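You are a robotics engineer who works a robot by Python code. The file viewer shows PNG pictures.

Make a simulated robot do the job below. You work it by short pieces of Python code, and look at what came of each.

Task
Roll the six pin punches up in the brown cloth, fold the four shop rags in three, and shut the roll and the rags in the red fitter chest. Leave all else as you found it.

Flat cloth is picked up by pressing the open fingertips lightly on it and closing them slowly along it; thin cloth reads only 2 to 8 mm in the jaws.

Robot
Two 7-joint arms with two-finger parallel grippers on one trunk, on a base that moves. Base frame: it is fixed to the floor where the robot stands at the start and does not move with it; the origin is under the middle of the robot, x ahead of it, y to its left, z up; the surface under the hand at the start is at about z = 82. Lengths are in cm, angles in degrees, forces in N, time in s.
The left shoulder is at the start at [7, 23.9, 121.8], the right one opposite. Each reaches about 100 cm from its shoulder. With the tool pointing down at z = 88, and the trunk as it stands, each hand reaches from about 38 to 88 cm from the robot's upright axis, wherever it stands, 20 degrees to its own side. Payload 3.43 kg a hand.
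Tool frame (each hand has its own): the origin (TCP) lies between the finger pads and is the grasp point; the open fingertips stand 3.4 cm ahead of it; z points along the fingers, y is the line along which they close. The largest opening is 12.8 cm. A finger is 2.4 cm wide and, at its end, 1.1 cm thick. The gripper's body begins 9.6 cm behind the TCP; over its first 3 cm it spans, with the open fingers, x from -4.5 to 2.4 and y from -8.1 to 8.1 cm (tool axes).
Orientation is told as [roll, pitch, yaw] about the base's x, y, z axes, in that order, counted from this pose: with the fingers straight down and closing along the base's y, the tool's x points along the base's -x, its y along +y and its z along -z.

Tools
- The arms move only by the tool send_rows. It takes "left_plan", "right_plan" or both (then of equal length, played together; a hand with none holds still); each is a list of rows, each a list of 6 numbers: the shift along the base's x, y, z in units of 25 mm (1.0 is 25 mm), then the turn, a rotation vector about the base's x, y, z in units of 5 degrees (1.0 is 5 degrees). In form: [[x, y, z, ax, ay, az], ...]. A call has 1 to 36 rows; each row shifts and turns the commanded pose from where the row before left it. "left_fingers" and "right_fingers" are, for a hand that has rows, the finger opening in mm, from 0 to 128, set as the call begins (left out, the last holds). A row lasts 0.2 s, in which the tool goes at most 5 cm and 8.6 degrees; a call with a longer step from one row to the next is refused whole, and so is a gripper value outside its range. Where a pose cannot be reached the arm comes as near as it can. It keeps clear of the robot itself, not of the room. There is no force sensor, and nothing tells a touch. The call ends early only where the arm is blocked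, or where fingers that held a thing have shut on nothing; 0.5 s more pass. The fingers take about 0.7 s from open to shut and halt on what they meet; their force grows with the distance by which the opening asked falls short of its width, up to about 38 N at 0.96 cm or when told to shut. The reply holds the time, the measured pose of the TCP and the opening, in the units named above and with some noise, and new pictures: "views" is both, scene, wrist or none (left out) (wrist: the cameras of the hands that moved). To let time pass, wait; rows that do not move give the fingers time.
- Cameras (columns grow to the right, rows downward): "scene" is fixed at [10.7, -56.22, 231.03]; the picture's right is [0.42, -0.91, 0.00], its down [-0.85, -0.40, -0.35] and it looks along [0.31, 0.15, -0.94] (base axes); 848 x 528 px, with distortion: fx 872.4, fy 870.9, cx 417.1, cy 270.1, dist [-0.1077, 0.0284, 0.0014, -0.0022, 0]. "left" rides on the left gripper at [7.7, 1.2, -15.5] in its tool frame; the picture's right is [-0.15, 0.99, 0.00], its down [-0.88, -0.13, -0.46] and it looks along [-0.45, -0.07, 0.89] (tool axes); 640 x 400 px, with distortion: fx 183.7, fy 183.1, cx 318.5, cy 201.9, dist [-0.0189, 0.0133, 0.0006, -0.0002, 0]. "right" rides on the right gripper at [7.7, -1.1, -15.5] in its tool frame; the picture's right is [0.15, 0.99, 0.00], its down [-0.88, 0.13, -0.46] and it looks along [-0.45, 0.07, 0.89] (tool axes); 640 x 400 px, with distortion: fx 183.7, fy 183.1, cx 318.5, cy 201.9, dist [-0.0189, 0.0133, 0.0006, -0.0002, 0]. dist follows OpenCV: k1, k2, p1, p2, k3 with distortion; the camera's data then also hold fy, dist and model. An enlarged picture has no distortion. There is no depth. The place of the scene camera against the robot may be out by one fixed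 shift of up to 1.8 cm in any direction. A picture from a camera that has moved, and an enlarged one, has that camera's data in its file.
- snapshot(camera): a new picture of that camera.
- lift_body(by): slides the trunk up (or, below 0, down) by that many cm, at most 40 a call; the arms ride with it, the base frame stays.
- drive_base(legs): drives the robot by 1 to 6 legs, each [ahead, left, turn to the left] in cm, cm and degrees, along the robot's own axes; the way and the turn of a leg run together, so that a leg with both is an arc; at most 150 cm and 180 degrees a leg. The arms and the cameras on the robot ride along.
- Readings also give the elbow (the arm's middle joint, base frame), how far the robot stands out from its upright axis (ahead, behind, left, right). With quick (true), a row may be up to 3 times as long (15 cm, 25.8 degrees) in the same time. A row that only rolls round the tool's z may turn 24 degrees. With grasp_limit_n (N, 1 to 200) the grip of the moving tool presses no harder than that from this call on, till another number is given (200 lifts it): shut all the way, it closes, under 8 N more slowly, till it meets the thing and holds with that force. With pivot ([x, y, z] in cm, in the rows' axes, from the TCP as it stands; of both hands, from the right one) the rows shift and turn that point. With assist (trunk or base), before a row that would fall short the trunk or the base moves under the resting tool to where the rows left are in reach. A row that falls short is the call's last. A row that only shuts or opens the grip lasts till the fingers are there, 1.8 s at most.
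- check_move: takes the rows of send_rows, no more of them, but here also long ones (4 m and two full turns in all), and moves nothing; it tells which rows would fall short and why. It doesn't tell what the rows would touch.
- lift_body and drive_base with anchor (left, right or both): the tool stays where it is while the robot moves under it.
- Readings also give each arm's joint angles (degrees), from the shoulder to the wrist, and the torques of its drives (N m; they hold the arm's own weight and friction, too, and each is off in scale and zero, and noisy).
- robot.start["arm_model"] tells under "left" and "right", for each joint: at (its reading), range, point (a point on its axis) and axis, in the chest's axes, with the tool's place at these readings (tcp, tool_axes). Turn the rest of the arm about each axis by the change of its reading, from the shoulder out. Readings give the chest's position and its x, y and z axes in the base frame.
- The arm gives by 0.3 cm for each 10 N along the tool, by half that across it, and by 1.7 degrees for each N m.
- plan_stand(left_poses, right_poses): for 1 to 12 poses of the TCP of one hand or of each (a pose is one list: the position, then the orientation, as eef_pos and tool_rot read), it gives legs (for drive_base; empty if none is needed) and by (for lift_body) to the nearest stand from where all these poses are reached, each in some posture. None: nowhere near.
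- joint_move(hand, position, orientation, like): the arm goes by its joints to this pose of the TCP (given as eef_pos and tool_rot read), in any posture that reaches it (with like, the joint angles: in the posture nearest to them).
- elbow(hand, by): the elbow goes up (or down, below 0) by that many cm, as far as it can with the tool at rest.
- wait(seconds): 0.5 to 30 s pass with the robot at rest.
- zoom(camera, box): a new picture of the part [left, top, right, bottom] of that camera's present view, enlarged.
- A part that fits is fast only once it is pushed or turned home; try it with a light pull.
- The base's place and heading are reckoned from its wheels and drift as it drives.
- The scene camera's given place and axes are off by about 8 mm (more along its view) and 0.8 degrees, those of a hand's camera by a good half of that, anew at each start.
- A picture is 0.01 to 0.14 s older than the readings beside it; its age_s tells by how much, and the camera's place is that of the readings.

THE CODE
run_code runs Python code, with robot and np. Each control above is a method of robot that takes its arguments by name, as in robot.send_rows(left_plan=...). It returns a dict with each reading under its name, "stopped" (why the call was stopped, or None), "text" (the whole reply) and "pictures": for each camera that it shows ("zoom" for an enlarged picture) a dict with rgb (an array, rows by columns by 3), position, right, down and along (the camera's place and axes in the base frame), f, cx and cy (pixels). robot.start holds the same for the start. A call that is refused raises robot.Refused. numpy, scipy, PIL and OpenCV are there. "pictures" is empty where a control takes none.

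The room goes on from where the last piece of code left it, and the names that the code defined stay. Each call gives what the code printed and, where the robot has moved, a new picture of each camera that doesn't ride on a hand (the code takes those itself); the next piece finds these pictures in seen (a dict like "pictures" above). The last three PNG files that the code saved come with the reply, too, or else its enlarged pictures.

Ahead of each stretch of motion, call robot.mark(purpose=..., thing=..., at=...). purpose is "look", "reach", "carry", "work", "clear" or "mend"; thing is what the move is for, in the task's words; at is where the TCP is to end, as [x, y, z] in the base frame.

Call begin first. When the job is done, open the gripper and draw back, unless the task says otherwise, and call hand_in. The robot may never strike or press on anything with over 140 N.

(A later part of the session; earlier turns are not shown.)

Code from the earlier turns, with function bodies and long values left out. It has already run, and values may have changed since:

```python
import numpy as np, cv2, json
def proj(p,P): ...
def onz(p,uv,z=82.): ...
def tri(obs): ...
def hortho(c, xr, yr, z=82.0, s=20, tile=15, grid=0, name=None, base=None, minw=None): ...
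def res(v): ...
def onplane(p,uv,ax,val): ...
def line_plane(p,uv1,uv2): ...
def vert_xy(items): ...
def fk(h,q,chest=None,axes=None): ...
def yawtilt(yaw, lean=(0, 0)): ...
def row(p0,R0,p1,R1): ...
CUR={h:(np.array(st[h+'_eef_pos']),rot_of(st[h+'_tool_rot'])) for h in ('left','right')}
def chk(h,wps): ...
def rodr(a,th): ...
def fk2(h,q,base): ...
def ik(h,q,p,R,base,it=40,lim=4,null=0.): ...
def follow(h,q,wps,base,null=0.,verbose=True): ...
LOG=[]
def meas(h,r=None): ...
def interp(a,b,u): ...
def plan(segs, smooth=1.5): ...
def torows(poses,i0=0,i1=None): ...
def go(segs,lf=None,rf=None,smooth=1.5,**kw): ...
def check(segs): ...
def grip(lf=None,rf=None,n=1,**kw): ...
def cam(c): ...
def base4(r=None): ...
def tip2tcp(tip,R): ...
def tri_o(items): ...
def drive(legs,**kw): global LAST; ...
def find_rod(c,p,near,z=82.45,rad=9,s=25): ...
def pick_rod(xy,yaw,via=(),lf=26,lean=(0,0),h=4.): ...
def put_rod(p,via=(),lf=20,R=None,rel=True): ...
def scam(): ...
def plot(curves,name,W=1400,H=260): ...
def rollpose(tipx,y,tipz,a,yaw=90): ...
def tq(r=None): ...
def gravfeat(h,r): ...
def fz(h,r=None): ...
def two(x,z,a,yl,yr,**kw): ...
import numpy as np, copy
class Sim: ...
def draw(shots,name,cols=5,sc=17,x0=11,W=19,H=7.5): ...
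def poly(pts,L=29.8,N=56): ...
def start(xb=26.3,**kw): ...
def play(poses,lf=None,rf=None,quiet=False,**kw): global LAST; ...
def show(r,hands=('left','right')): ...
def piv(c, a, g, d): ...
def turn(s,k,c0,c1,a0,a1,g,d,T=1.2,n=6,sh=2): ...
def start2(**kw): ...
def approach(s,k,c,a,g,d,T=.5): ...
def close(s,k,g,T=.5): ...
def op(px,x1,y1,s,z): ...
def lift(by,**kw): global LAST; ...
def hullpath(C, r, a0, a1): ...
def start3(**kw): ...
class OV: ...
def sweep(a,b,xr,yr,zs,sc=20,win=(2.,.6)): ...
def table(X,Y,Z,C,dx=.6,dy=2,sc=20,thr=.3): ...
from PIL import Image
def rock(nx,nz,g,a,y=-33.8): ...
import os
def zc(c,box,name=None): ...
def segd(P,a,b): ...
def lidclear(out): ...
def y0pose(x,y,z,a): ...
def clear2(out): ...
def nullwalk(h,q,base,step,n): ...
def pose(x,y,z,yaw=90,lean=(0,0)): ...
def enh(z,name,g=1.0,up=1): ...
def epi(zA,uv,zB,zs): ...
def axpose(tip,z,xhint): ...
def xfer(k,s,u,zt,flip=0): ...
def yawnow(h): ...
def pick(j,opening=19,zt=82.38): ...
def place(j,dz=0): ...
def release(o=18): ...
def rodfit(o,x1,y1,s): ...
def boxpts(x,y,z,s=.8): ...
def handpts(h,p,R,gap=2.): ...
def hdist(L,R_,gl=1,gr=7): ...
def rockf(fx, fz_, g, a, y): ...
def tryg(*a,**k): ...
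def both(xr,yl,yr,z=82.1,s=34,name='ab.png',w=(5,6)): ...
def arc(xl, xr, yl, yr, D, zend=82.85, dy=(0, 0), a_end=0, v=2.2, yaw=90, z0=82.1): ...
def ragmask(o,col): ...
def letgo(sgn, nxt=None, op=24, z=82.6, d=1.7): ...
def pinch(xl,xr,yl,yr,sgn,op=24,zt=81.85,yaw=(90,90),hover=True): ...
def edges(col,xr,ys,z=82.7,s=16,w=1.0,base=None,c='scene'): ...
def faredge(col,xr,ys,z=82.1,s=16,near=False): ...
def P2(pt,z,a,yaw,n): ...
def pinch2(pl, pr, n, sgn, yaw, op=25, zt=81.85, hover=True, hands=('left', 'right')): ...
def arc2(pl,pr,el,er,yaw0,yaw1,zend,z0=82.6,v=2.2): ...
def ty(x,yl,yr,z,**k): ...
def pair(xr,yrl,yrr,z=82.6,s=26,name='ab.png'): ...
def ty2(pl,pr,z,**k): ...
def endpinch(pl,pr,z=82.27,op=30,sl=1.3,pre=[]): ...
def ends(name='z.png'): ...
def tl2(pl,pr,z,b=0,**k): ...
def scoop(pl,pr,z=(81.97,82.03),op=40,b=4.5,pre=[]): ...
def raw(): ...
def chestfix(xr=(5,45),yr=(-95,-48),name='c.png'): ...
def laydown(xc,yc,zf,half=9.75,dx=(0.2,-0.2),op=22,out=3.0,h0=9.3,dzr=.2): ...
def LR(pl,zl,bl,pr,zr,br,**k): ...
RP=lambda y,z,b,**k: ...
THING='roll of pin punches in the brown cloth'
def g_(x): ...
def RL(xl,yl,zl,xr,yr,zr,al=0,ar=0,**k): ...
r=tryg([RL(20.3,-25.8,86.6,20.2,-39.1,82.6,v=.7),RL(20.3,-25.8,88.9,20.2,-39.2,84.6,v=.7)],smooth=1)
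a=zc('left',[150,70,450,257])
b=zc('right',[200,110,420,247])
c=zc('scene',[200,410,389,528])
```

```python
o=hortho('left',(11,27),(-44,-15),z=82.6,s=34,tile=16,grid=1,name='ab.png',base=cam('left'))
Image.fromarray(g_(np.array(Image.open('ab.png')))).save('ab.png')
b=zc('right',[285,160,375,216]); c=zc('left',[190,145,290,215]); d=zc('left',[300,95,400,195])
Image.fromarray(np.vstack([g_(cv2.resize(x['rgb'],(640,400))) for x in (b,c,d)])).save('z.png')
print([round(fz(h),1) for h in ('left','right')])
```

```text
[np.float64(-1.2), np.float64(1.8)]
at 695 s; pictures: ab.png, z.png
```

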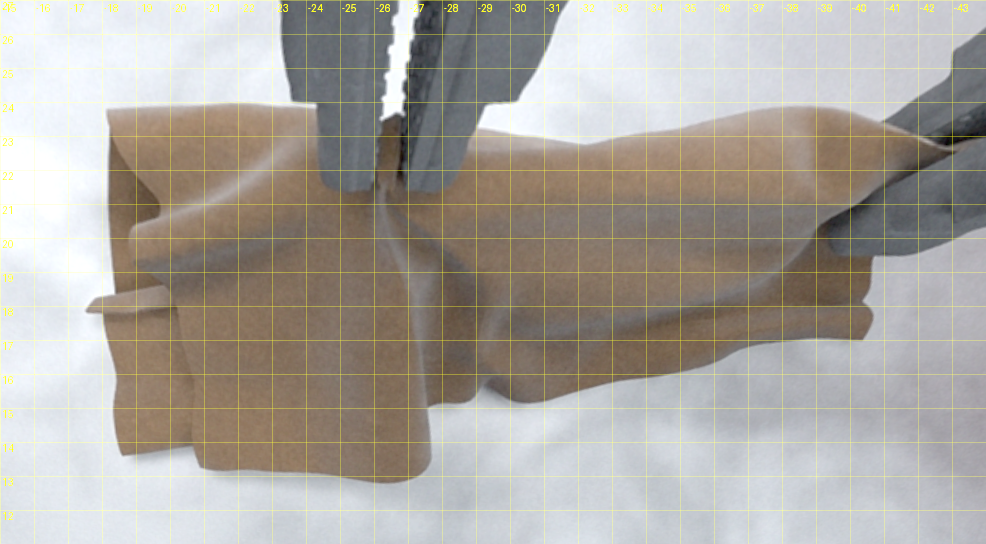

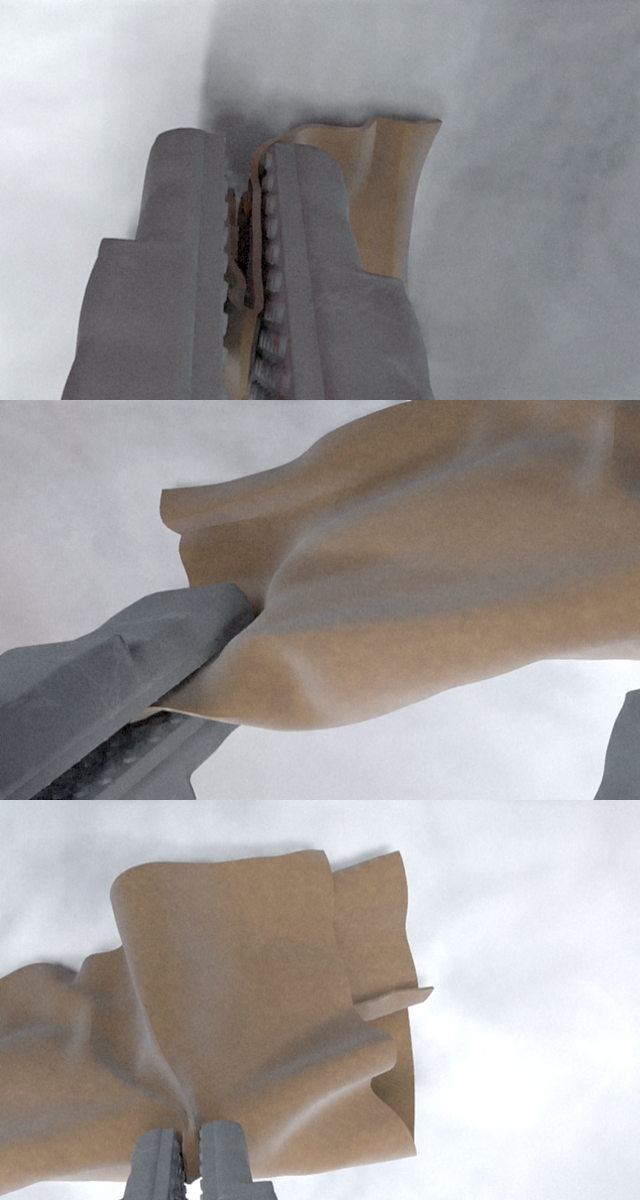

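```python
d=zc('left',[325,100,405,190]); s=zc('scene',[205,420,335,501])
Image.fromarray(np.vstack([enh(d,None,up=1.325),enh(s,None)[:,:848]]) if enh(d,None,up=1.325).shape[1]==848 else enh(d,None)).save('z.png')
e=zc('scene',[400,475,445,510]); f=zc('right',[260,0,360,100])
print(d['rgb'].shape,s['rgb'].shape,e['rgb'].shape,f['rgb'].shape)
Image.fromarray(s['rgb']).save('s.png')
Image.fromarray(np.hstack([cv2.resize(e['rgb'],(e['rgb'].shape[1]//2,e['rgb'].shape[0]//2))[:264],f['rgb'][:264]])).save('t.png')
```

```text
(397, 640, 3) (527, 848, 3) (527, 848, 3) (397, 640, 3)
Traceback (most recent call last):
  File "code232", line 6, in <module>
    Image.fromarray(np.hstack([cv2.resize(e['rgb'],(e['rgb'].shape[1]//2,e['rgb'].shape[0]//2))[:264],f['rgb'][:264]])).save('t.png')
                    ~~~~~~~~~^^^^^^^^^^^^^^^^^^^^^^^^^^^^^^^^^^^^^^^^^^^^^^^^^^^^^^^^^^^^^^^^^^^^^^^^^^^^^^^^^^^^^^^^^
ValueError: all the input array dimensions except for the concatenation axis must match exactly, but along dimension 0, the array at index 0 has size 263 and the array at index 1 has size 264
at 695 s; pictures: z.png, s.png
```

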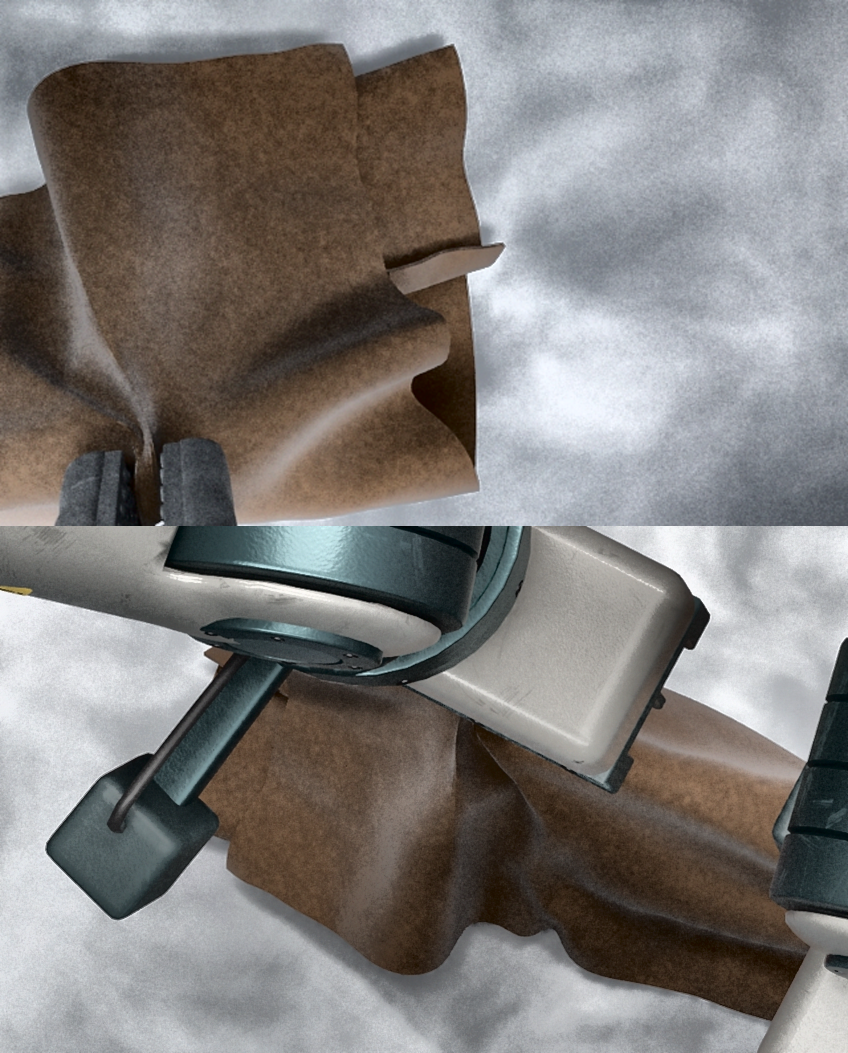

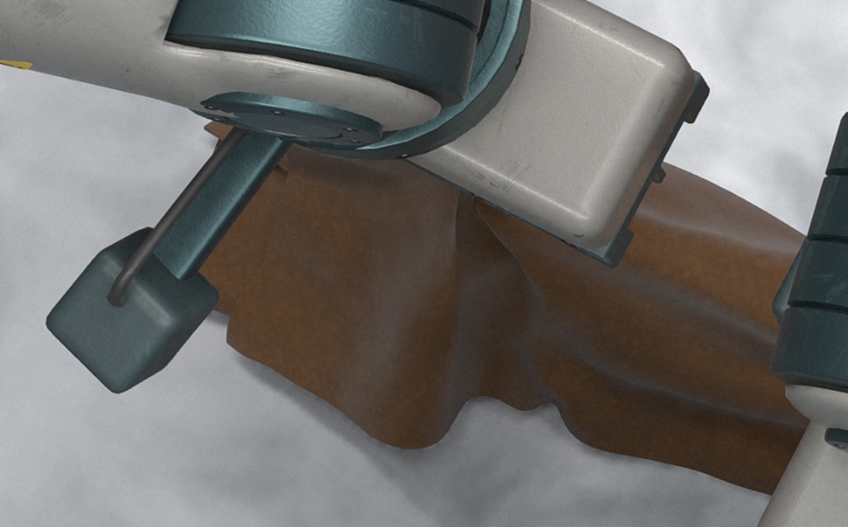

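```python
for i,r in enumerate(LOG[:183]):
    if 'left_eef_pos' not in r or i<76: continue
    print(i,r['time_s'],'L',np.round(r['left_eef_pos'],1),np.round(r['left_tool_rot']),r['left_finger_gap'],round(fz('left',r)),'| R',np.round(r['right_eef_pos'],1),np.round(r['right_tool_rot']),r['right_finger_gap'],round(fz('right',r)))
import glob; print([f for f in glob.glob('*.png') if 'zoom' not in f][:80])
```

```text
04 247.9 L [ 33.1 -14.6  92.1] [-0. -0. 90.] 2.84 0 | R [ 23.4 -33.4  97.3] [ 0. 32.  0.] 0.25 -1
105 251.9 L [ 33.  -14.6  92.1] [-0. -0. 90.] 2.84 -1 | R [ 31.8 -33.3  89.8] [-0. 42. -0.] 0.23 1
106 254.1 L [ 33.  -14.6  92.1] [-0. -0. 90.] 2.84 -1 | R [ 33.5 -30.8  96.5] [-0.  8.  0.] 0.23 2
107 258.2 L [41.1 -7.1 93.1] [-0.  0. 90.] 2.84 0 | R [ 38.1 -29.  100. ] [ 0.  0. -0.] 0.23 3
108 260.8 L [48.5 -3.1 93.1] [-0. -0. 90.] 2.84 0 | R [ 45.5 -25.1 100. ] [ 0.  0. -0.] 0.23 4
109 264.1 L [48.5 -3.1 93.1] [-0. -0. 90.] 2.84 -1 | R [ 45.6 -28.9  91.4] [  0. -12.  -0.] 0.23 5
110 266.0 L [48.5 -3.1 93.1] [-0. -0. 90.] 2.84 0 | R [ 45.8 -24.3  88.2] [ 0. -3. -0.] 0.23 4
111 271.1 L [48.5 -3.1 93.1] [-0.  0. 90.] 2.84 0 | R [ 45.8 -24.3  88.2] [ 0. -3. -0.] 2.84 4
112 275.2 L [ 48. -23.  95.] [ 0.  0. 90.] 2.84 0 | R [ 40. -42.  96.] [-0.  0. 90.] 2.84 4
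113 277.2 L [ 48.  -13.   95.1] [ 0.  0. 90.] 2.84 1 | R [ 40. -32.  96.] [ 0. -0. 90.] 2.84 5
114 279.1 L [ 48.  -12.9  95.1] [ 0.  0. 90.] 2.84 0 | R [ 52.2 -33.2  85.5] [ 2.  0. 75.] 2.36 6
115 280.4 L [ 48.  -12.9  95.1] [ 0.  0. 90.] 2.84 -1 | R [ 52.2 -33.2  85.5] [ 2.  0. 75.] 0.25 8
116 283.8 L [ 46.   -3.  101.9] [-0. 55. 90.] 2.84 0 | R [ 43.7 -27.8 123.6] [-42.   0.  90.] 0.22 2
117 292.8 L [ 45.9  -3.1 101.9] [-0. 55. 90.] 2.84 -1 | R [ 44.5 -27.9 124.1] [  16.   21. -142.] 0.22 2
118 296.5 L [ 41.6 -16.8 100.3] [  0.  52. 125.] 5.04 0 | R [ 44.5 -27.9 124.1] [  16.   21. -142.] 0.22 2
119 298.6 L [ 44.2 -20.8  96.6] [  0.  52. 125.] 5.04 0 | R [ 44.5 -28.  124.1] [  16.   21. -142.] 0.22 2
120 301.2 L [ 44.2 -20.8  96.6] [  0.  52. 125.] 0.2 0 | R [ 44.5 -28.  124.1] [  16.   21. -142.] 0.22 3
121 306.5 L [ 61.6 -39.8 110.5] [-26. -35.   8.] 0.2 0 | R [ 36.  -41.5 110.8] [  13.   34. -141.] 0.22 2
122 312.3 L [ 61.3 -16.2 109.9] [-13. -30.   4.] 0.2 0 | R [ 35.6 -17.5 110. ] [-16.  26. 166.] 0.22 3
123 315.8 L [ 61.2 -38.5  85.7] [-38. -37.  13.] 0.2 0 | R [ 35.8 -40.   86.1] [-22.  10. 113.] 0.2 3
124 317.0 L [ 61.2 -38.5  85.8] [-38. -37.  13.] 1.3 0 | R [ 35.8 -40.   86.1] [-22.  10. 113.] 0.2 3
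125 319.6 L [ 56.6 -42.   88.8] [-32. -35.  10.] 1.3 0 | R [ 35.8 -40.   86.1] [-22.  10. 113.] 0.2 3
126 320.1 L [ 56.6 -42.   88.9] [-32. -35.  10.] 1.3 0 | R [ 35.8 -40.1  86.1] [-22.  10. 113.] 1.6 4
127 324.8 L [46.8 -4.9 99.3] [-5. -1. 80.] 1.3 1 | R [ 30.  -36.   96.4] [-0.  0. 60.] 1.6 3
128 326.6 L [46.7 -4.9 99.4] [-5. -1. 80.] 1.3 0 | R [ 32.2 -33.3  85.9] [-0.  0. 57.] 1.91 4
129 327.4 L [46.7 -4.9 99.4] [-5. -1. 80.] 1.3 -1 | R [ 32.2 -33.4  85.8] [-0.  0. 58.] 1.33 6
130 329.7 L [46.8 -4.9 99.4] [-5. -1. 80.] 1.3 -1 | R [ 44.5 -28.1  86. ] [ 0.  0. 86.] 1.33 2
131 330.2 L [46.7 -4.9 99.4] [-5. -1. 80.] 1.3 0 | R [ 44.5 -28.2  86. ] [ 0.  0. 86.] 1.84 4
132 333.3 L [46.7 -5.  99.4] [-5. -1. 80.] 1.3 0 | R [ 21.  -45.9  85.8] [-0.  0. 58.] 1.84 5
133 333.8 L [46.7 -5.  99.4] [-5. -1. 80.] 1.3 -1 | R [ 20.9 -46.   85.8] [ 0.  0. 58.] 1.33 5
134 336.9 L [46.8 -4.9 99.4] [-5. -1. 80.] 1.3 0 | R [ 47.2 -31.7  86. ] [-0. -0. 86.] 1.33 3
135 337.4 L [46.8 -4.9 99.4] [-5. -1. 80.] 1.3 0 | R [ 47.2 -31.7  86. ] [ 0.  0. 86.] 1.73 3
136 340.1 L [46.7 -5.  99.4] [-5. -1. 80.] 1.3 -1 | R [ 25.7 -41.4  85.8] [ 0.  0. 66.] 2.03 4
137 341.2 L [46.7 -5.  99.4] [-5. -1. 80.] 1.3 0 | R [ 25.8 -41.4  85.8] [ 0.  0. 66.] 1.31 3
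138 346.5 L [46.7 -4.9 99.4] [-5. -1. 80.] 1.3 0 | R [ 46.  -27.8  87.1] [  0.   0. -94.] 1.31 3
139 347.1 L [46.7 -4.9 99.4] [-5. -1. 80.] 1.3 1 | R [ 46.  -27.8  87.1] [ -0.   0. -94.] 1.82 3
140 352.7 L [46.7 -5.  99.4] [-5. -1. 80.] 1.3 -1 | R [ 15.8 -45.4  85.8] [-0. -0. 68.] 1.82 4
141 354.2 L [46.7 -5.  99.4] [-5. -1. 80.] 1.3 -1 | R [ 15.8 -45.4  85.8] [ 0. -0. 68.] 1.33 3
142 357.7 L [46.7 -4.9 99.4] [-5. -1. 80.] 1.3 -1 | R [ 48.7 -31.3  87.1] [-0. -0. 86.] 1.33 2
143 358.3 L [46.7 -4.9 99.4] [-5. -1. 80.] 1.3 0 | R [ 48.6 -31.4  87.1] [-0. -0. 86.] 1.84 4
144 363.0 L [46.7 -5.  99.4] [-5. -1. 80.] 1.3 0 | R [ 19.9 -42.   85.9] [  -0.   -0. -137.] 1.84 5
145 363.8 L [46.7 -5.  99.4] [-5. -1. 80.] 1.3 -1 | R [ 19.9 -42.   85.9] [  -0.    0. -137.] 1.33 5
146 368.4 L [46.7 -4.9 99.4] [-5. -1. 80.] 1.3 1 | R [ 45.4 -25.1  87.5] [-0.  0. 86.] 1.33 3
147 369.1 L [46.7 -4.9 99.4] [-5. -1. 80.] 1.3 0 | R [ 45.4 -25.   87.3] [-0.  0. 86.] 1.33 4
148 369.7 L [46.7 -4.9 99.4] [-5. -1. 80.] 1.3 0 | R [ 45.4 -25.   87.3] [-0.  0. 86.] 1.84 4
149 374.3 L [46.7 -5.  99.4] [-5. -1. 80.] 1.3 1 | R [ 23.6 -35.7  85.9] [   0.    0. -147.] 2.23 6
150 375.0 L [46.7 -5.  99.4] [-5. -1. 80.] 1.3 0 | R [ 23.6 -35.8  85.9] [  -0.    0. -147.] 1.33 4
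151 379.5 L [46.7 -4.9 99.4] [-5. -1. 80.] 1.3 0 | R [ 46.7 -28.2  87.2] [-0.  0. 86.] 1.33 3
152 380.1 L [46.7 -4.9 99.4] [-5. -1. 80.] 1.3 0 | R [ 46.7 -28.2  87.2] [-0.  0. 85.] 1.84 4
153 382.4 L [ 37.2 -20.5  89.4] [ 0. -0. 87.] 2.68 1 | R [ 36.3 -38.2  89.4] [-0.  0. 87.] 1.84 4
154 383.7 L [ 37.2 -20.5  85.5] [-2. -0. 86.] 2.68 5 | R [ 35.9 -38.1  85.5] [-2. -0. 86.] 2.74 6
155 385.2 L [ 37.3 -20.6  85.5] [-2.  0. 86.] 0.31 6 | R [ 36.  -38.   85.5] [-2. -0. 86.] 0.29 7
156 386.3 L [ 37.  -20.5  86. ] [-0.  0. 86.] 0.23 0 | R [ 35.8 -38.1  86. ] [ 0.  0. 86.] 0.23 4
157 390.1 L [ 11.5 -21.7  86. ] [-0.  0. 90.] 0.23 1 | R [ 11.6 -39.3  86.1] [ 0.  0. 90.] 0.23 5
158 394.1 L [ 24.8 -21.7  89.4] [-0.  0. 90.] 0.23 -2 | R [ 24.8 -39.4  89.5] [-0. -0. 90.] 0.23 3
159 396.8 L [ 25.5 -21.7  87.7] [-0.  0. 90.] 0.23 -1 | R [ 25.5 -39.3  87.8] [-0. -0. 90.] 0.23 2
160 397.6 L [ 25.6 -21.7  87.7] [ 0.  0. 90.] 1.44 -1 | R [ 25.6 -39.3  87.8] [-0.  0. 90.] 1.44 4
161 399.2 L [ 28.3 -21.7  90.4] [ 0.  0. 90.] 1.44 -2 | R [ 28.4 -39.3  90.4] [-0.  0. 90.] 1.44 4
162 401.3 L [ 38.5 -26.6  88.3] [ 30.  36. 100.] 0.54 0 | R [ 22.7 -28.4  89.9] [ 0.  0. 90.] 9.04 5
163 402.7 L [ 38.  -26.6  85.6] [ 30.  37. 100.] 0.52 6 | R [ 22.7 -28.6  85.9] [ 0. -0. 90.] 9.04 5
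164 405.0 L [ 38.  -26.7  85.6] [ 30.  36. 100.] 0.5 6 | R [ 22.7 -28.6  85.9] [ 0.  0. 90.] 7.02 3
165 407.7 L [ 38.  -26.7  85.7] [ 30.  36. 100.] 0.52 2 | R [ 23.6 -28.6  86.6] [15.  0. 90.] 4.79 4
166 409.6 L [ 38.  -26.7  85.7] [ 30.  36. 100.] 0.52 2 | R [ 22.  -29.   87.5] [10. -0. 90.] 8.59 4
167 410.8 L [ 38.  -26.7  85.7] [ 30.  36. 100.] 0.52 3 | R [ 21.2 -28.9  85.6] [-2.  0. 90.] 8.59 6
168 412.2 L [ 38.  -26.7  85.7] [ 30.  36. 100.] 0.52 3 | R [ 21.2 -28.9  85.6] [-2. -0. 90.] 7.04 6
169 414.1 L [ 38.  -26.7  85.7] [ 30.  36. 100.] 0.52 2 | R [ 21.8 -28.9  86.2] [ 8.  0. 90.] 6.79 6
170 416.5 L [ 38.  -26.7  85.7] [ 30.  36. 100.] 0.52 3 | R [ 22.4 -28.9  86.4] [13.  0. 90.] 4.86 8
171 417.8 L [ 38.  -26.7  85.7] [ 30.  36. 100.] 0.52 3 | R [ 22.3 -28.9  86.4] [14.  0. 90.] 6.14 6
172 418.9 L [ 38.4 -25.7  88.1] [ 30.  36. 100.] 0.54 -1 | R [ 23.3 -28.9  90.4] [14.  0. 90.] 6.16 3
173 421.1 L [ 37.5 -22.3  88.9] [ 2.  0. 90.] 2.74 -1 | R [ 37.6 -40.6  88.7] [ 2.  0. 90.] 2.74 3
174 422.2 L [ 37.6 -22.3  85.6] [ 2.  0. 90.] 2.74 0 | R [ 37.6 -40.7  85.5] [ 2.  0. 90.] 2.74 7
175 424.2 L [ 37.6 -22.3  85.6] [ 2.  0. 90.] 0.22 0 | R [ 37.6 -40.6  85.5] [ 2.  0. 90.] 0.63 8
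176 426.7 L [ 23.1 -22.3  95.4] [-0.  0. 90.] 0.18 0 | R [ 23.  -40.6  95.3] [-0. -0. 90.] 0.25 5
177 429.2 L [ 13.7 -22.4  87.6] [-0.  0. 90.] 0.18 0 | R [ 13.6 -40.6  87.4] [-0. -0. 90.] 0.25 4
178 431.2 L [ 14.1 -22.3  86.2] [-0.  0. 90.] 0.18 0 | R [ 14.  -40.6  85.9] [-0. -0. 90.] 0.25 5
179 432.0 L [ 14.2 -22.3  86.2] [-0.  0. 90.] 1.48 -1 | R [ 14.  -40.6  85.9] [ 0. -0. 90.] 1.46 3
180 434.1 L [ 15.1 -20.3  91.7] [-0.  0. 90.] 1.48 1 | R [ 14.9 -38.6  91.5] [ 0. -0. 90.] 1.46 5
181 436.3 L [13.1 -5.  91.6] [-0.  0. 90.] 1.48 0 | R [ 13.  -23.5  91.4] [ 0. -0. 90.] 1.46 4
182 438.6 L [10.5 10.5 88.8] [-0. -0. 90.] 2.18 -2 | R [ 10.5 -11.6  88.7] [-0.  0. 90.] 2.16 4
['left0.png', 'r.png', 'hL.png', 'a.png', 'raw.png', 'c.png', 's.png', 'h.png', 'z3.png', 'z1.png', 'd.png', 'right0.png', 'l.png', 'z.png', 'scene0.png', 'oL.png', 'ab.png', 'hS.png', 'oS.png', 'z2.png', 'hR.png', 'oR.png', 'o.png', 'b.png']
at 695 s; pictures: none, as the robot has not moved
```

```python
for i,r in enumerate(LOG[:104]):
    if 'left_eef_pos' not in r or i<58: continue
    print(i,r['time_s'],'L',np.round(r['left_eef_pos'],1),np.round(r['left_tool_rot']),r['left_finger_gap'],round(fz('left',r)),'| R',np.round(r['right_eef_pos'],1),np.round(r['right_tool_rot']),r['right_finger_gap'],round(fz('right',r)))
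Image.fromarray(e['rgb']).save('t.png'); Image.fromarray(f['rgb']).save('t2.png')
```

```text
58 152.1 L [ 15.  -15.   93.2] [-0.  0. 90.] 1.39 0 | R [ 23.8 -33.7  86.4] [-14.   0.  90.] 4.19 2
59 155.7 L [ 11.8 -33.6  85.7] [ -0. -20.  -0.] 4.99 5 | R [ 23.7 -33.8  86.5] [-14.   0.  90.] 4.19 4
60 158.1 L [ 11.8 -33.6  85.7] [ -0. -20.  -0.] 4.99 9 | R [ 26.1 -33.8  86.5] [-14.   0.  90.] 4.72 3
61 159.3 L [ 11.8 -33.6  85.7] [ -0. -20.  -0.] 4.99 9 | R [ 26.8 -33.7  86.5] [-14.   0.  90.] 4.75 0
62 160.5 L [ 11.8 -33.6  85.7] [ -0. -20.  -0.] 4.99 9 | R [ 26.4 -33.7  86.6] [-14.  -0.  90.] 5.17 5
63 161.9 L [ 11.5 -33.6  88.1] [ -0. -20.  -0.] 4.99 0 | R [ 25.5 -33.7  90.4] [-14.  -0.  90.] 5.17 3
64 165.3 L [ 11.5 -24.4  88.6] [-0. -0. 90.] 2.68 2 | R [ 11.5 -42.8  88.5] [-0.  0. 90.] 2.75 4
65 166.8 L [ 11.6 -24.4  85.5] [-2. -0. 90.] 2.68 1 | R [ 11.1 -42.8  85.5] [-2. -0. 90.] 2.75 8
66 168.4 L [ 11.6 -24.4  85.5] [-2. -0. 90.] 0.25 2 | R [ 11.2 -42.7  85.5] [-2.  0. 90.] 0.56 13
67 173.6 L [ 33.6 -24.4  89.5] [-0. -0. 90.] 0.25 0 | R [ 33.6 -42.8  89.3] [ 0. -0. 90.] 0.25 3
68 175.6 L [ 35.6 -24.4  86.2] [-0. -0. 90.] 0.25 2 | R [ 35.6 -42.8  86. ] [ 0. -0. 90.] 0.25 4
69 176.7 L [ 35.6 -24.3  86. ] [-0. -0. 90.] 1.66 1 | R [ 35.6 -42.8  85.8] [ 0. -0. 90.] 1.55 3
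70 178.9 L [ 38.3 -24.4  89. ] [-0. -0. 90.] 1.66 0 | R [ 38.2 -42.8  88.8] [ 0. -0. 90.] 1.55 3
71 180.9 L [ 33.1 -15.1  92.1] [-0. -0. 90.] 2.75 -1 | R [ 31. -37.  91.] [ 0.  0. 90.] 8.01 4
72 182.4 L [ 33.  -15.2  92.1] [-0. -0. 90.] 2.75 0 | R [ 28.1 -33.6  85.9] [-2.  0. 90.] 8.01 5
73 184.4 L [ 33.  -15.2  92.1] [-0. -0. 90.] 2.75 -1 | R [ 28.1 -33.6  85.9] [-2.  0. 90.] 5.81 4
74 186.3 L [ 33.  -15.2  92.1] [-0. -0. 90.] 2.75 0 | R [ 26.9 -33.6  89.6] [-1.  0. 90.] 3.51 3
75 190.7 L [ 33.  -15.2  92.1] [-0. -0. 90.] 2.75 0 | R [ 28.6 -33.6  92.5] [-0. -0.  0.] 3.62 4
76 194.2 L [ 34.4 -24.7  86. ] [-0. -0. 90.] 2.25 0 | R [ 34.6 -42.7  85.9] [ 0.  0. 90.] 2.18 4
77 195.1 L [ 34.5 -24.6  85.8] [-0. -0. 90.] 2.25 0 | R [ 34.6 -42.7  85.7] [ 0.  0. 90.] 2.18 4
78 198.1 L [ 34.4 -24.6  85.8] [-0. -0. 90.] 0.2 0 | R [ 34.6 -42.8  85.6] [-0. -0. 90.] 0.2 3
79 200.9 L [ 13.6 -24.6  89.1] [-0. -0. 90.] 0.18 0 | R [ 13.6 -42.8  88.9] [-0. -0. 90.] 0.18 6
80 202.5 L [ 11.9 -24.6  86.1] [-0.  0. 90.] 0.18 -1 | R [ 11.8 -42.8  86. ] [-0. -0. 90.] 0.18 6
81 203.0 L [ 11.8 -24.5  86.1] [-0.  0. 90.] 1.78 -1 | R [ 11.8 -42.7  86. ] [-0. -0. 90.] 1.78 4
82 204.6 L [ 11.4 -24.5  88.6] [-0.  0. 90.] 1.78 0 | R [ 11.3 -42.7  88.4] [-0. -0. 90.] 1.78 3
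83 208.0 L [ 12.6 -33.7  88.5] [ -0. -20.  -0.] 4.99 -1 | R [ 27.3 -33.8  89.6] [ 0. -0. 90.] 9.95 4
84 209.2 L [ 12.6 -33.7  85.7] [ -0. -20.  -0.] 4.99 7 | R [ 27.4 -33.8  85.8] [ 0. -0. 90.] 9.95 4
85 213.2 L [ 12.6 -33.7  85.7] [ -0. -20.  -0.] 4.99 7 | R [ 27.9 -33.8  85.8] [ 0.  0. 90.] 7.0 2
86 215.8 L [ 12.6 -33.7  85.7] [ -0. -20.  -0.] 4.97 8 | R [ 27.1 -33.7  86.6] [-15.  -0.  90.] 5.62 2
87 217.5 L [ 12.6 -33.7  85.7] [ -0. -20.  -0.] 4.97 6 | R [ 27.  -33.8  86.6] [-15.  -0.  90.] 6.17 4
88 218.6 L [ 12.6 -33.7  88.5] [ -0. -20.  -0.] 4.99 -1 | R [ 26.  -33.8  90.4] [-15.  -0.  90.] 6.17 2
89 222.0 L [ 11.6 -24.5  88.5] [-0. -0. 90.] 2.38 1 | R [ 11.6 -42.6  88.5] [-0. -0. 90.] 2.32 5
90 223.2 L [ 11.7 -24.5  85.5] [-2. -0. 90.] 2.66 2 | R [ 11.6 -42.7  85.5] [-2. -0. 90.] 2.74 9
91 224.9 L [ 11.7 -24.5  85.5] [-2.  0. 90.] 0.25 3 | R [ 11.6 -42.6  85.5] [-2.  0. 90.] 0.2 11
92 227.2 L [ 25.  -24.5  96.9] [-0. -0. 90.] 0.23 -2 | R [ 25.1 -42.6  96.8] [ 0. -0. 90.] 0.2 3
93 229.5 L [ 36.8 -24.5  86.8] [-0. -0. 90.] 0.23 1 | R [ 36.9 -42.6  86.7] [ 0. -0. 90.] 0.2 4
94 230.2 L [ 36.6 -24.5  86. ] [-0. -0. 90.] 0.23 0 | R [ 36.7 -42.6  85.9] [ 0. -0. 90.] 0.2 4
95 230.7 L [ 36.6 -24.5  86. ] [-0. -0. 90.] 1.64 1 | R [ 36.7 -42.6  85.9] [ 0. -0. 90.] 1.58 5
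96 232.0 L [ 38.6 -24.5  89. ] [-0. -0. 90.] 1.64 1 | R [ 38.7 -42.6  88.8] [-0. -0. 90.] 1.58 1
97 235.9 L [ 33.1 -14.6  92.1] [-0. -0. 90.] 2.84 0 | R [ 29.3 -33.3  92.1] [-0.  0.  0.] 3.58 5
98 237.1 L [ 33.  -14.6  92.1] [-0. -0. 90.] 2.84 1 | R [ 29.6 -33.4  88.3] [-0.  0.  0.] 3.58 4
99 237.8 L [ 33.  -14.6  92.1] [-0. -0. 90.] 2.84 1 | R [ 29.6 -33.3  88.2] [-0.  0.  0.] 3.58 7
100 241.0 L [ 33.  -14.6  92.1] [-0. -0. 90.] 2.84 0 | R [ 29.6 -33.3  88.1] [-0.  0.  0.] 0.31 8
101 242.7 L [ 33.1 -14.6  92.1] [-0. -0. 90.] 2.84 -1 | R [ 29.4 -33.4  90.5] [-0.  0.  0.] 0.25 -2
102 243.9 L [ 33.1 -14.6  92.1] [-0. -0. 90.] 2.84 0 | R [ 28.9 -33.4  92.3] [-0.  0.  0.] 0.25 -3
103 246.1 L [ 33.1 -14.6  92.1] [-0. -0. 90.] 2.84 -1 | R [ 27.5 -33.4  93.7] [ 0. 32.  0.] 0.25 -2
at 695 s; pictures: t.png, t2.png
```

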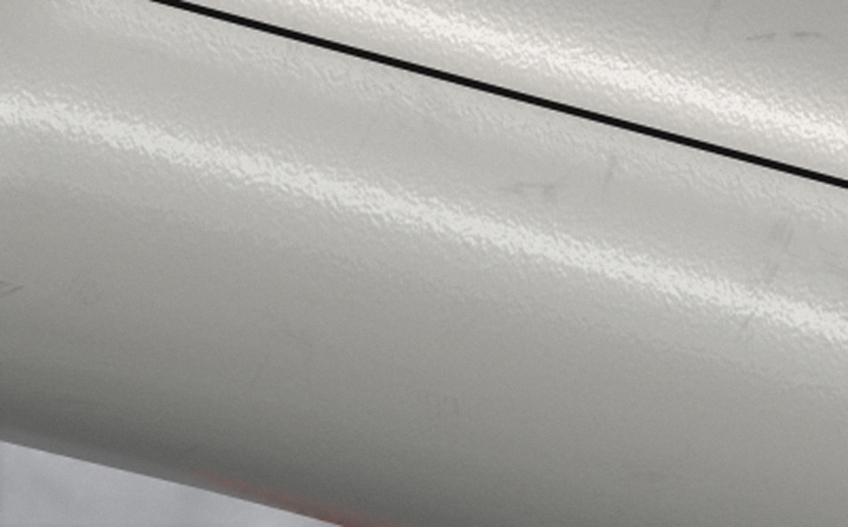

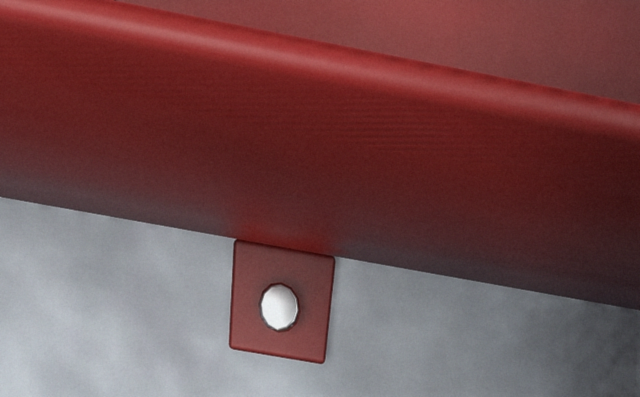

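```python
B=onz(f,(279,306),82.5)[0]; s0=cam('scene'); Bs=onz(s0,(422.5,493.7),82.5)[0]; print(B,Bs,B-Bs)
DR=np.r_[(B-Bs)[:2],0]
s=zc('scene',[205,420,335,501]); d=zc('left',[325,100,405,190]); k=1/1.325
print('tongue corner',tri([(s,(228,345)),(d,(343*k,45*k))]))
print('tab tip',tri([(s,(205,128)),(d,(502*k,245*k))]))
print('ridge end',tri([(s,(415,448)),(d,(40*k,78*k))]))
for z in (82.1,83,84,85): print(z,'low corner',np.round(onz(d,(453*k,45*k),z),1),np.round(proj(s,onz(d,(453*k,45*k),z))),'junction',np.round(proj(s,onz(d,(357*k,78*k),z))),'far',np.round(onz(d,(478*k,488*k),z),1))
```

```text
[ 23.54 -49.53  82.5 ] [ 24.48 -51.66  82.5 ] [-0.94  2.13  0.  ]
tongue corner (array([ 13.08, -21.65,  87.77]), [array([ 2. , -3.3]), array([-0.2, -5. ])])
tab tip (array([ 17.82, -17.32,  82.64]), [array([8.2, 2.2]), array([ 7.6, -2.5])])
ridge end (array([ 12.89, -26.9 ,  86.37]), [array([ 0.9, -1.3]), array([-0.3, -2. ])])
82.1 low corner [[ 13.6 -18.4  82.1]] [[175. 295.]] junction [[250. 318.]] far [[ 24.  -18.   82.1]]
83 low corner [[ 13.6 -18.7  83. ]] [[175. 295.]] junction [[248. 318.]] far [[ 23.6 -18.2  83. ]]
84 low corner [[ 13.6 -18.9  84. ]] [[175. 296.]] junction [[245. 317.]] far [[ 23.1 -18.5  84. ]]
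85 low corner [[ 13.5 -19.2  85. ]] [[175. 296.]] junction [[243. 317.]] far [[ 22.7 -18.8  85. ]]
at 695 s; pictures: 2323_zoom.png, 2325_zoom.png
```

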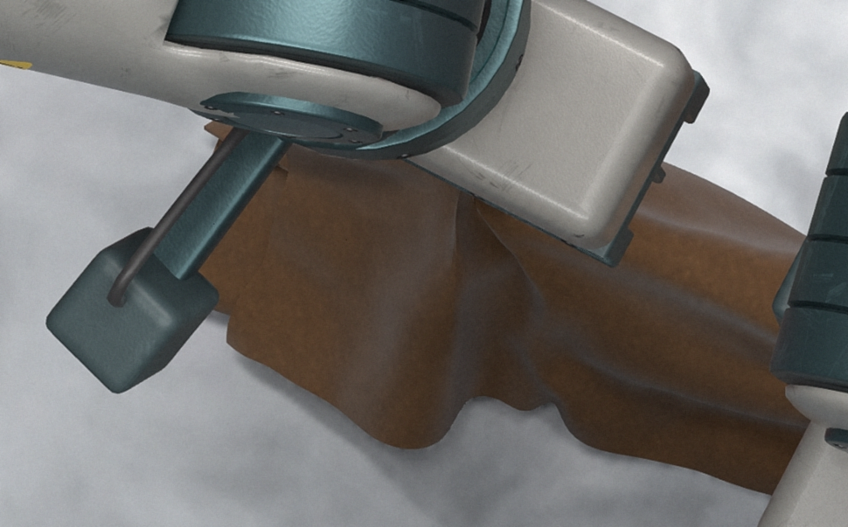

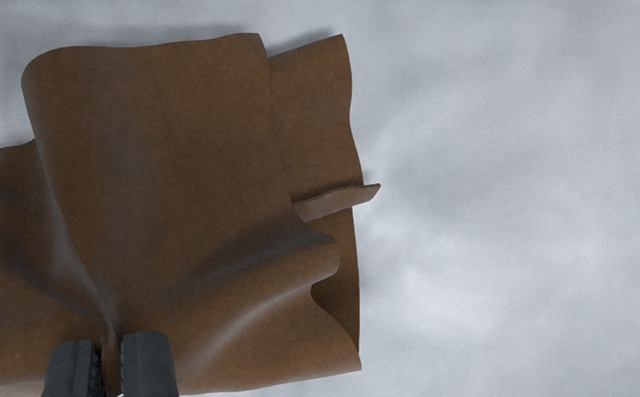

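```python
robot.mark(purpose='mend',thing=THING,at=[17.5,-25.8,88.4])
r=tryg([RL(18.8,-25.8,87.4,20.2,-39.15,83.2,v=1),RL(17.5,-25.8,85.1,20.2,-39.1,82.45,v=.9)],smooth=1)
o=hortho('left',(6,27),(-44,-14),z=82.6,s=32,tile=16,grid=1,name='ab.png',base=cam('left'))
Image.fromarray(g_(np.array(Image.open('ab.png')))).save('ab.png')
a=zc('left',[150,70,450,257]); b=zc('right',[200,110,420,247]); c=zc('scene',[200,410,389,528])
Image.fromarray(np.vstack([g_(cv2.resize(x['rgb'],(640,400))) for x in (a,b,c)])).save('z.png')
```

```text
left [ 17.47 -25.95  88.56] [0. 0. 0.] gap 0.61 dev [-0.03 -0.15  0.06] 0.0 q [  88   61 -125  131 -118   64 -104] Fz 0.2
right [ 20.2  -39.39  85.87] [ 0.2 -3.1 90. ] gap 0.59 dev [ 0.   -0.11  0.02] 0.2 q [ 63  -6 -95  92  62 -86  11] Fz 2.4
t 696.8 stopped None base [-21.57, -59.08, 1.3] chest z 131.29 {}
at 697 s; pictures: scene, ab.png, z.png
```

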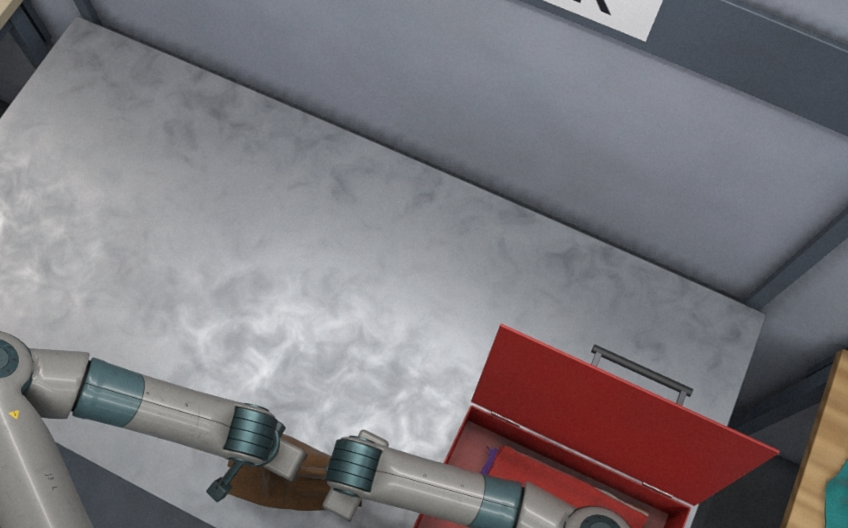

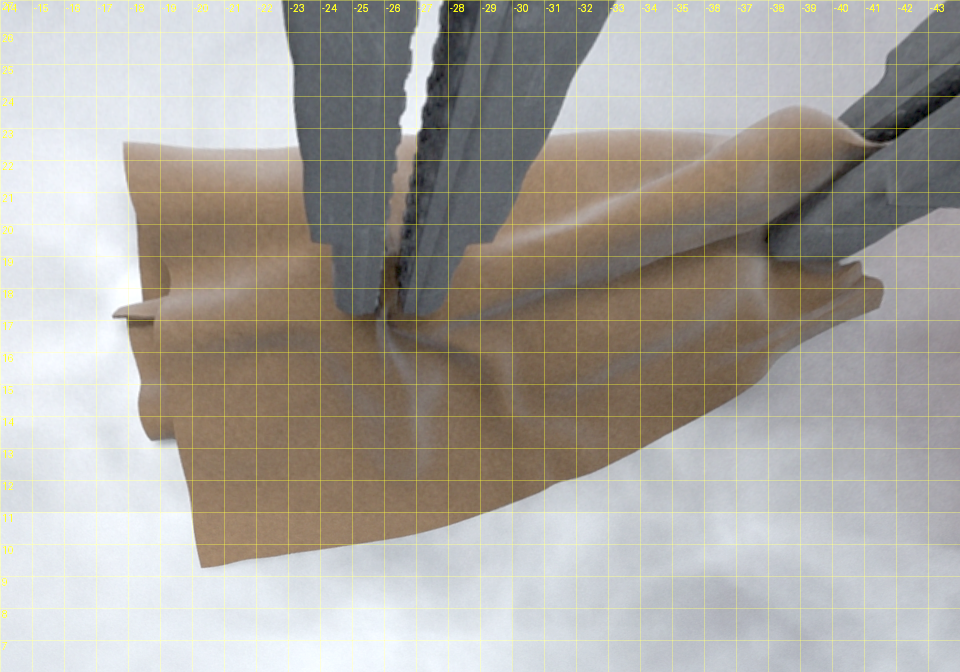

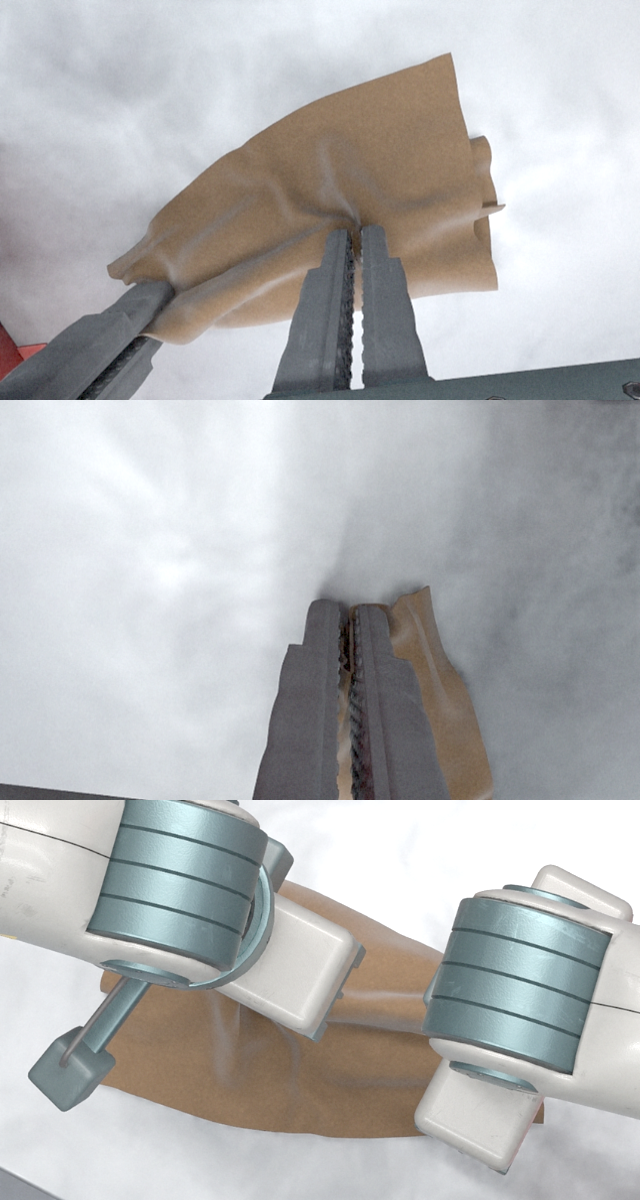

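```python
robot.mark(purpose='mend',thing=THING,at=[18,-20,91.4])
go([dict(left=pose(17.5,-25.3,84.8,0),n=2),dict(left=pose(17.5,-23.6,84.7,0),v=.9),dict(left=pose(17.7,-22.0,88.5,0),v=2)],lf=36,smooth=.6,quiet=True)
a=zc('left',[130,50,450,250])
o=hortho('left',(6,27),(-44,-14),z=82.6,s=32,tile=16,grid=1,name='ab.png',base=cam('left'))
Image.fromarray(g_(np.array(Image.open('ab.png')))).save('ab.png')
enh(a,'z.png',up=1.6);
```

```text
at 699 s; pictures: scene, ab.png, z.png
```

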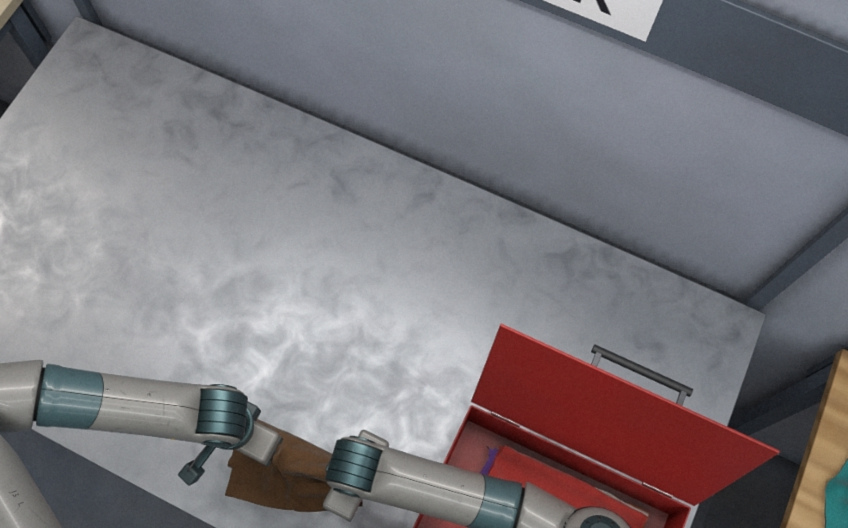

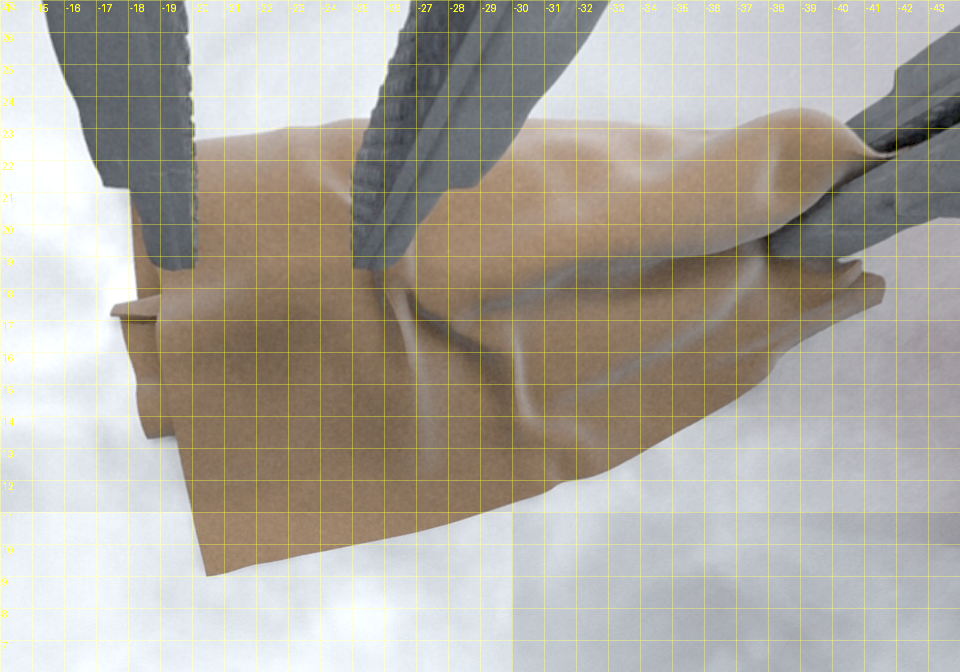

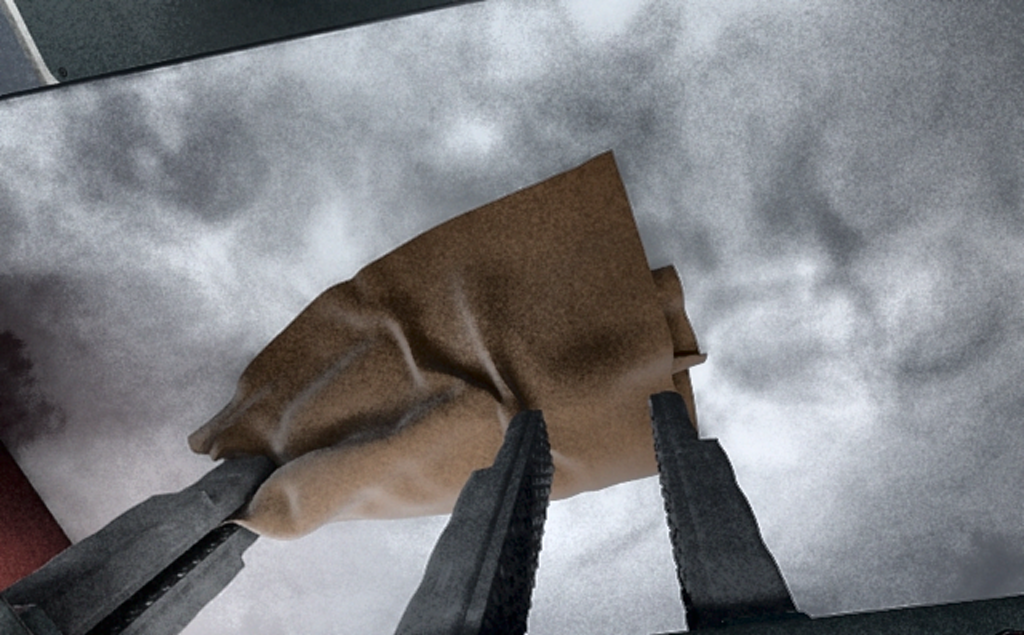

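```python
robot.mark(purpose='reach',thing=THING,at=[17.8,-20.3,85.6])
def LP(x,y,z,a=0,b=3): return pose(x,y,z,90,(a,-b))
segs=[dict(left=LP(17.8,-19.6,86.5),v=3),dict(left=LP(17.8,-20.15,82.2),v=1.3)]
pp=plan(segs,1); print(min(hdist(a,CUR['right'],10.4,.6) for a in pp['left']), 'lowest while turning',[round(a[0][2]-3.4,1) for a in pp['left']])
play(pp,lf=104)
a=zc('left',[200,90,440,240]); enh(a,'z.png',up=1.5)
o=hortho('left',(6,27),(-36,-14),z=82.6,s=32,tile=16,grid=1,name='ab.png',base=cam('left'))
Image.fromarray(g_(np.array(Image.open('ab.png')))).save('ab.png')
```

```text
5.418435501268499 lowest while turning [np.float64(88.4), np.float64(88.2), np.float64(88.1), np.float64(87.9), np.float64(87.7), np.float64(87.5), np.float64(87.4), np.float64(87.2), np.float64(87.0), np.float64(86.9), np.float64(86.7), np.float64(86.4), np.float64(85.3), np.float64(84.1), np.float64(82.8), np.float64(82.2)]
left [ 17.77 -20.15  85.67] [ 0.  3. 90.] gap 10.39 dev [-0.03 -0.18  0.07] 0.0 q [  77   70 -116  124 -116   60  -30] Fz -1.6
t 702.3 stopped None base [-21.57, -59.08, 1.3] chest z 131.52 {}
at 702 s; pictures: scene, z.png, ab.png
```

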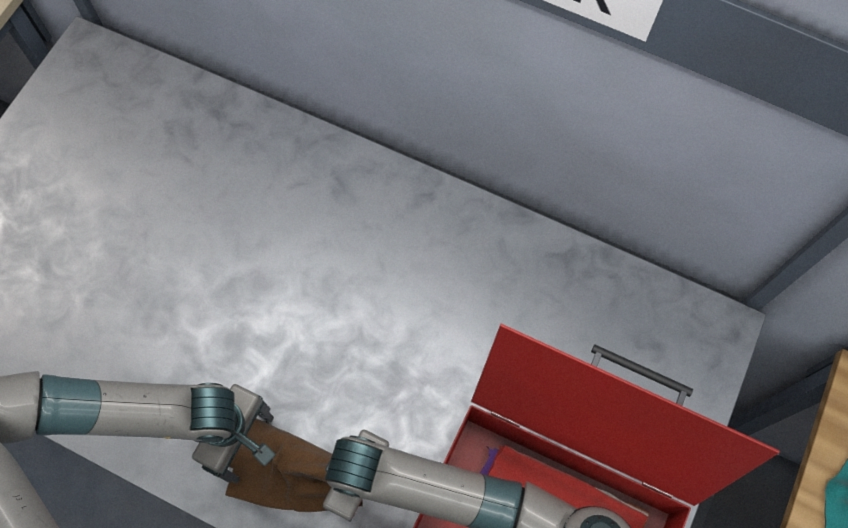

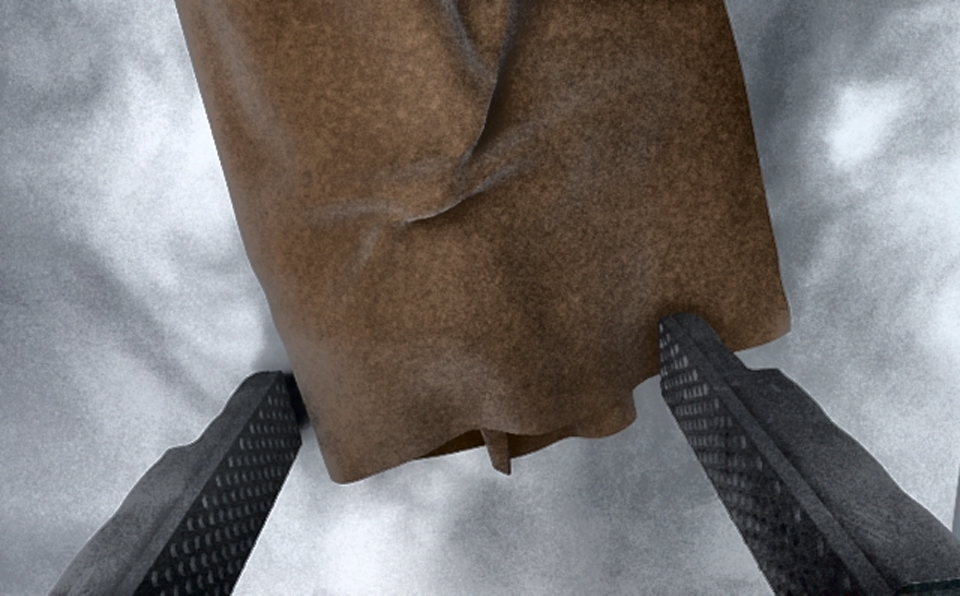

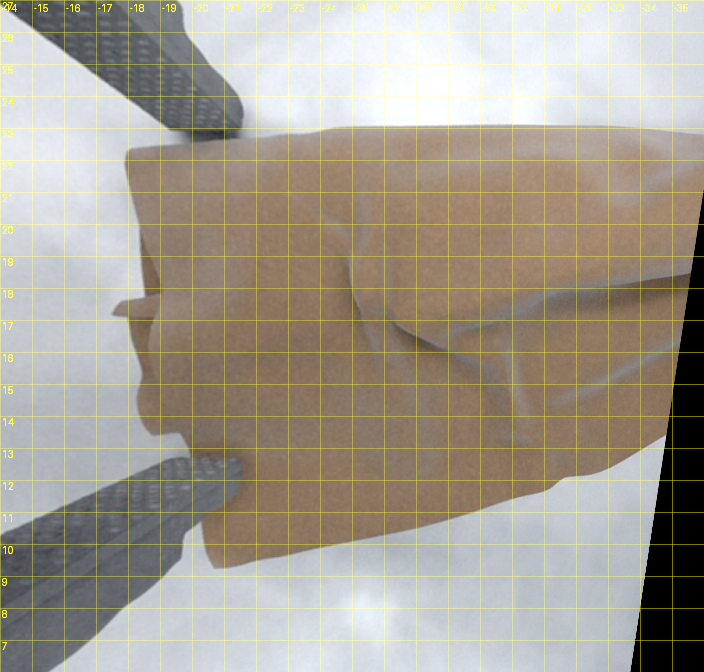

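```python
robot.mark(purpose='reach',thing=THING,at=[18.6,-20.3,85.5])
r=go([dict(left=LP(18.4,-20.2,82.1),n=8)],lf=48,smooth=.01,quiet=True,grasp_limit_n=14); print(r['left_finger_gap'],fz('left'),r['right_finger_gap'])
a=zc('left',[200,70,440,220]); enh(a,'z.png',up=1.5)
o=hortho('left',(6,27),(-36,-14),z=82.6,s=32,tile=16,grid=1,name='ab.png',base=cam('left'))
Image.fromarray(g_(np.array(Image.open('ab.png')))).save('ab.png')
```

```text
4.73 -2.4596588879128323 0.59
at 708 s; pictures: scene, z.png, ab.png
```

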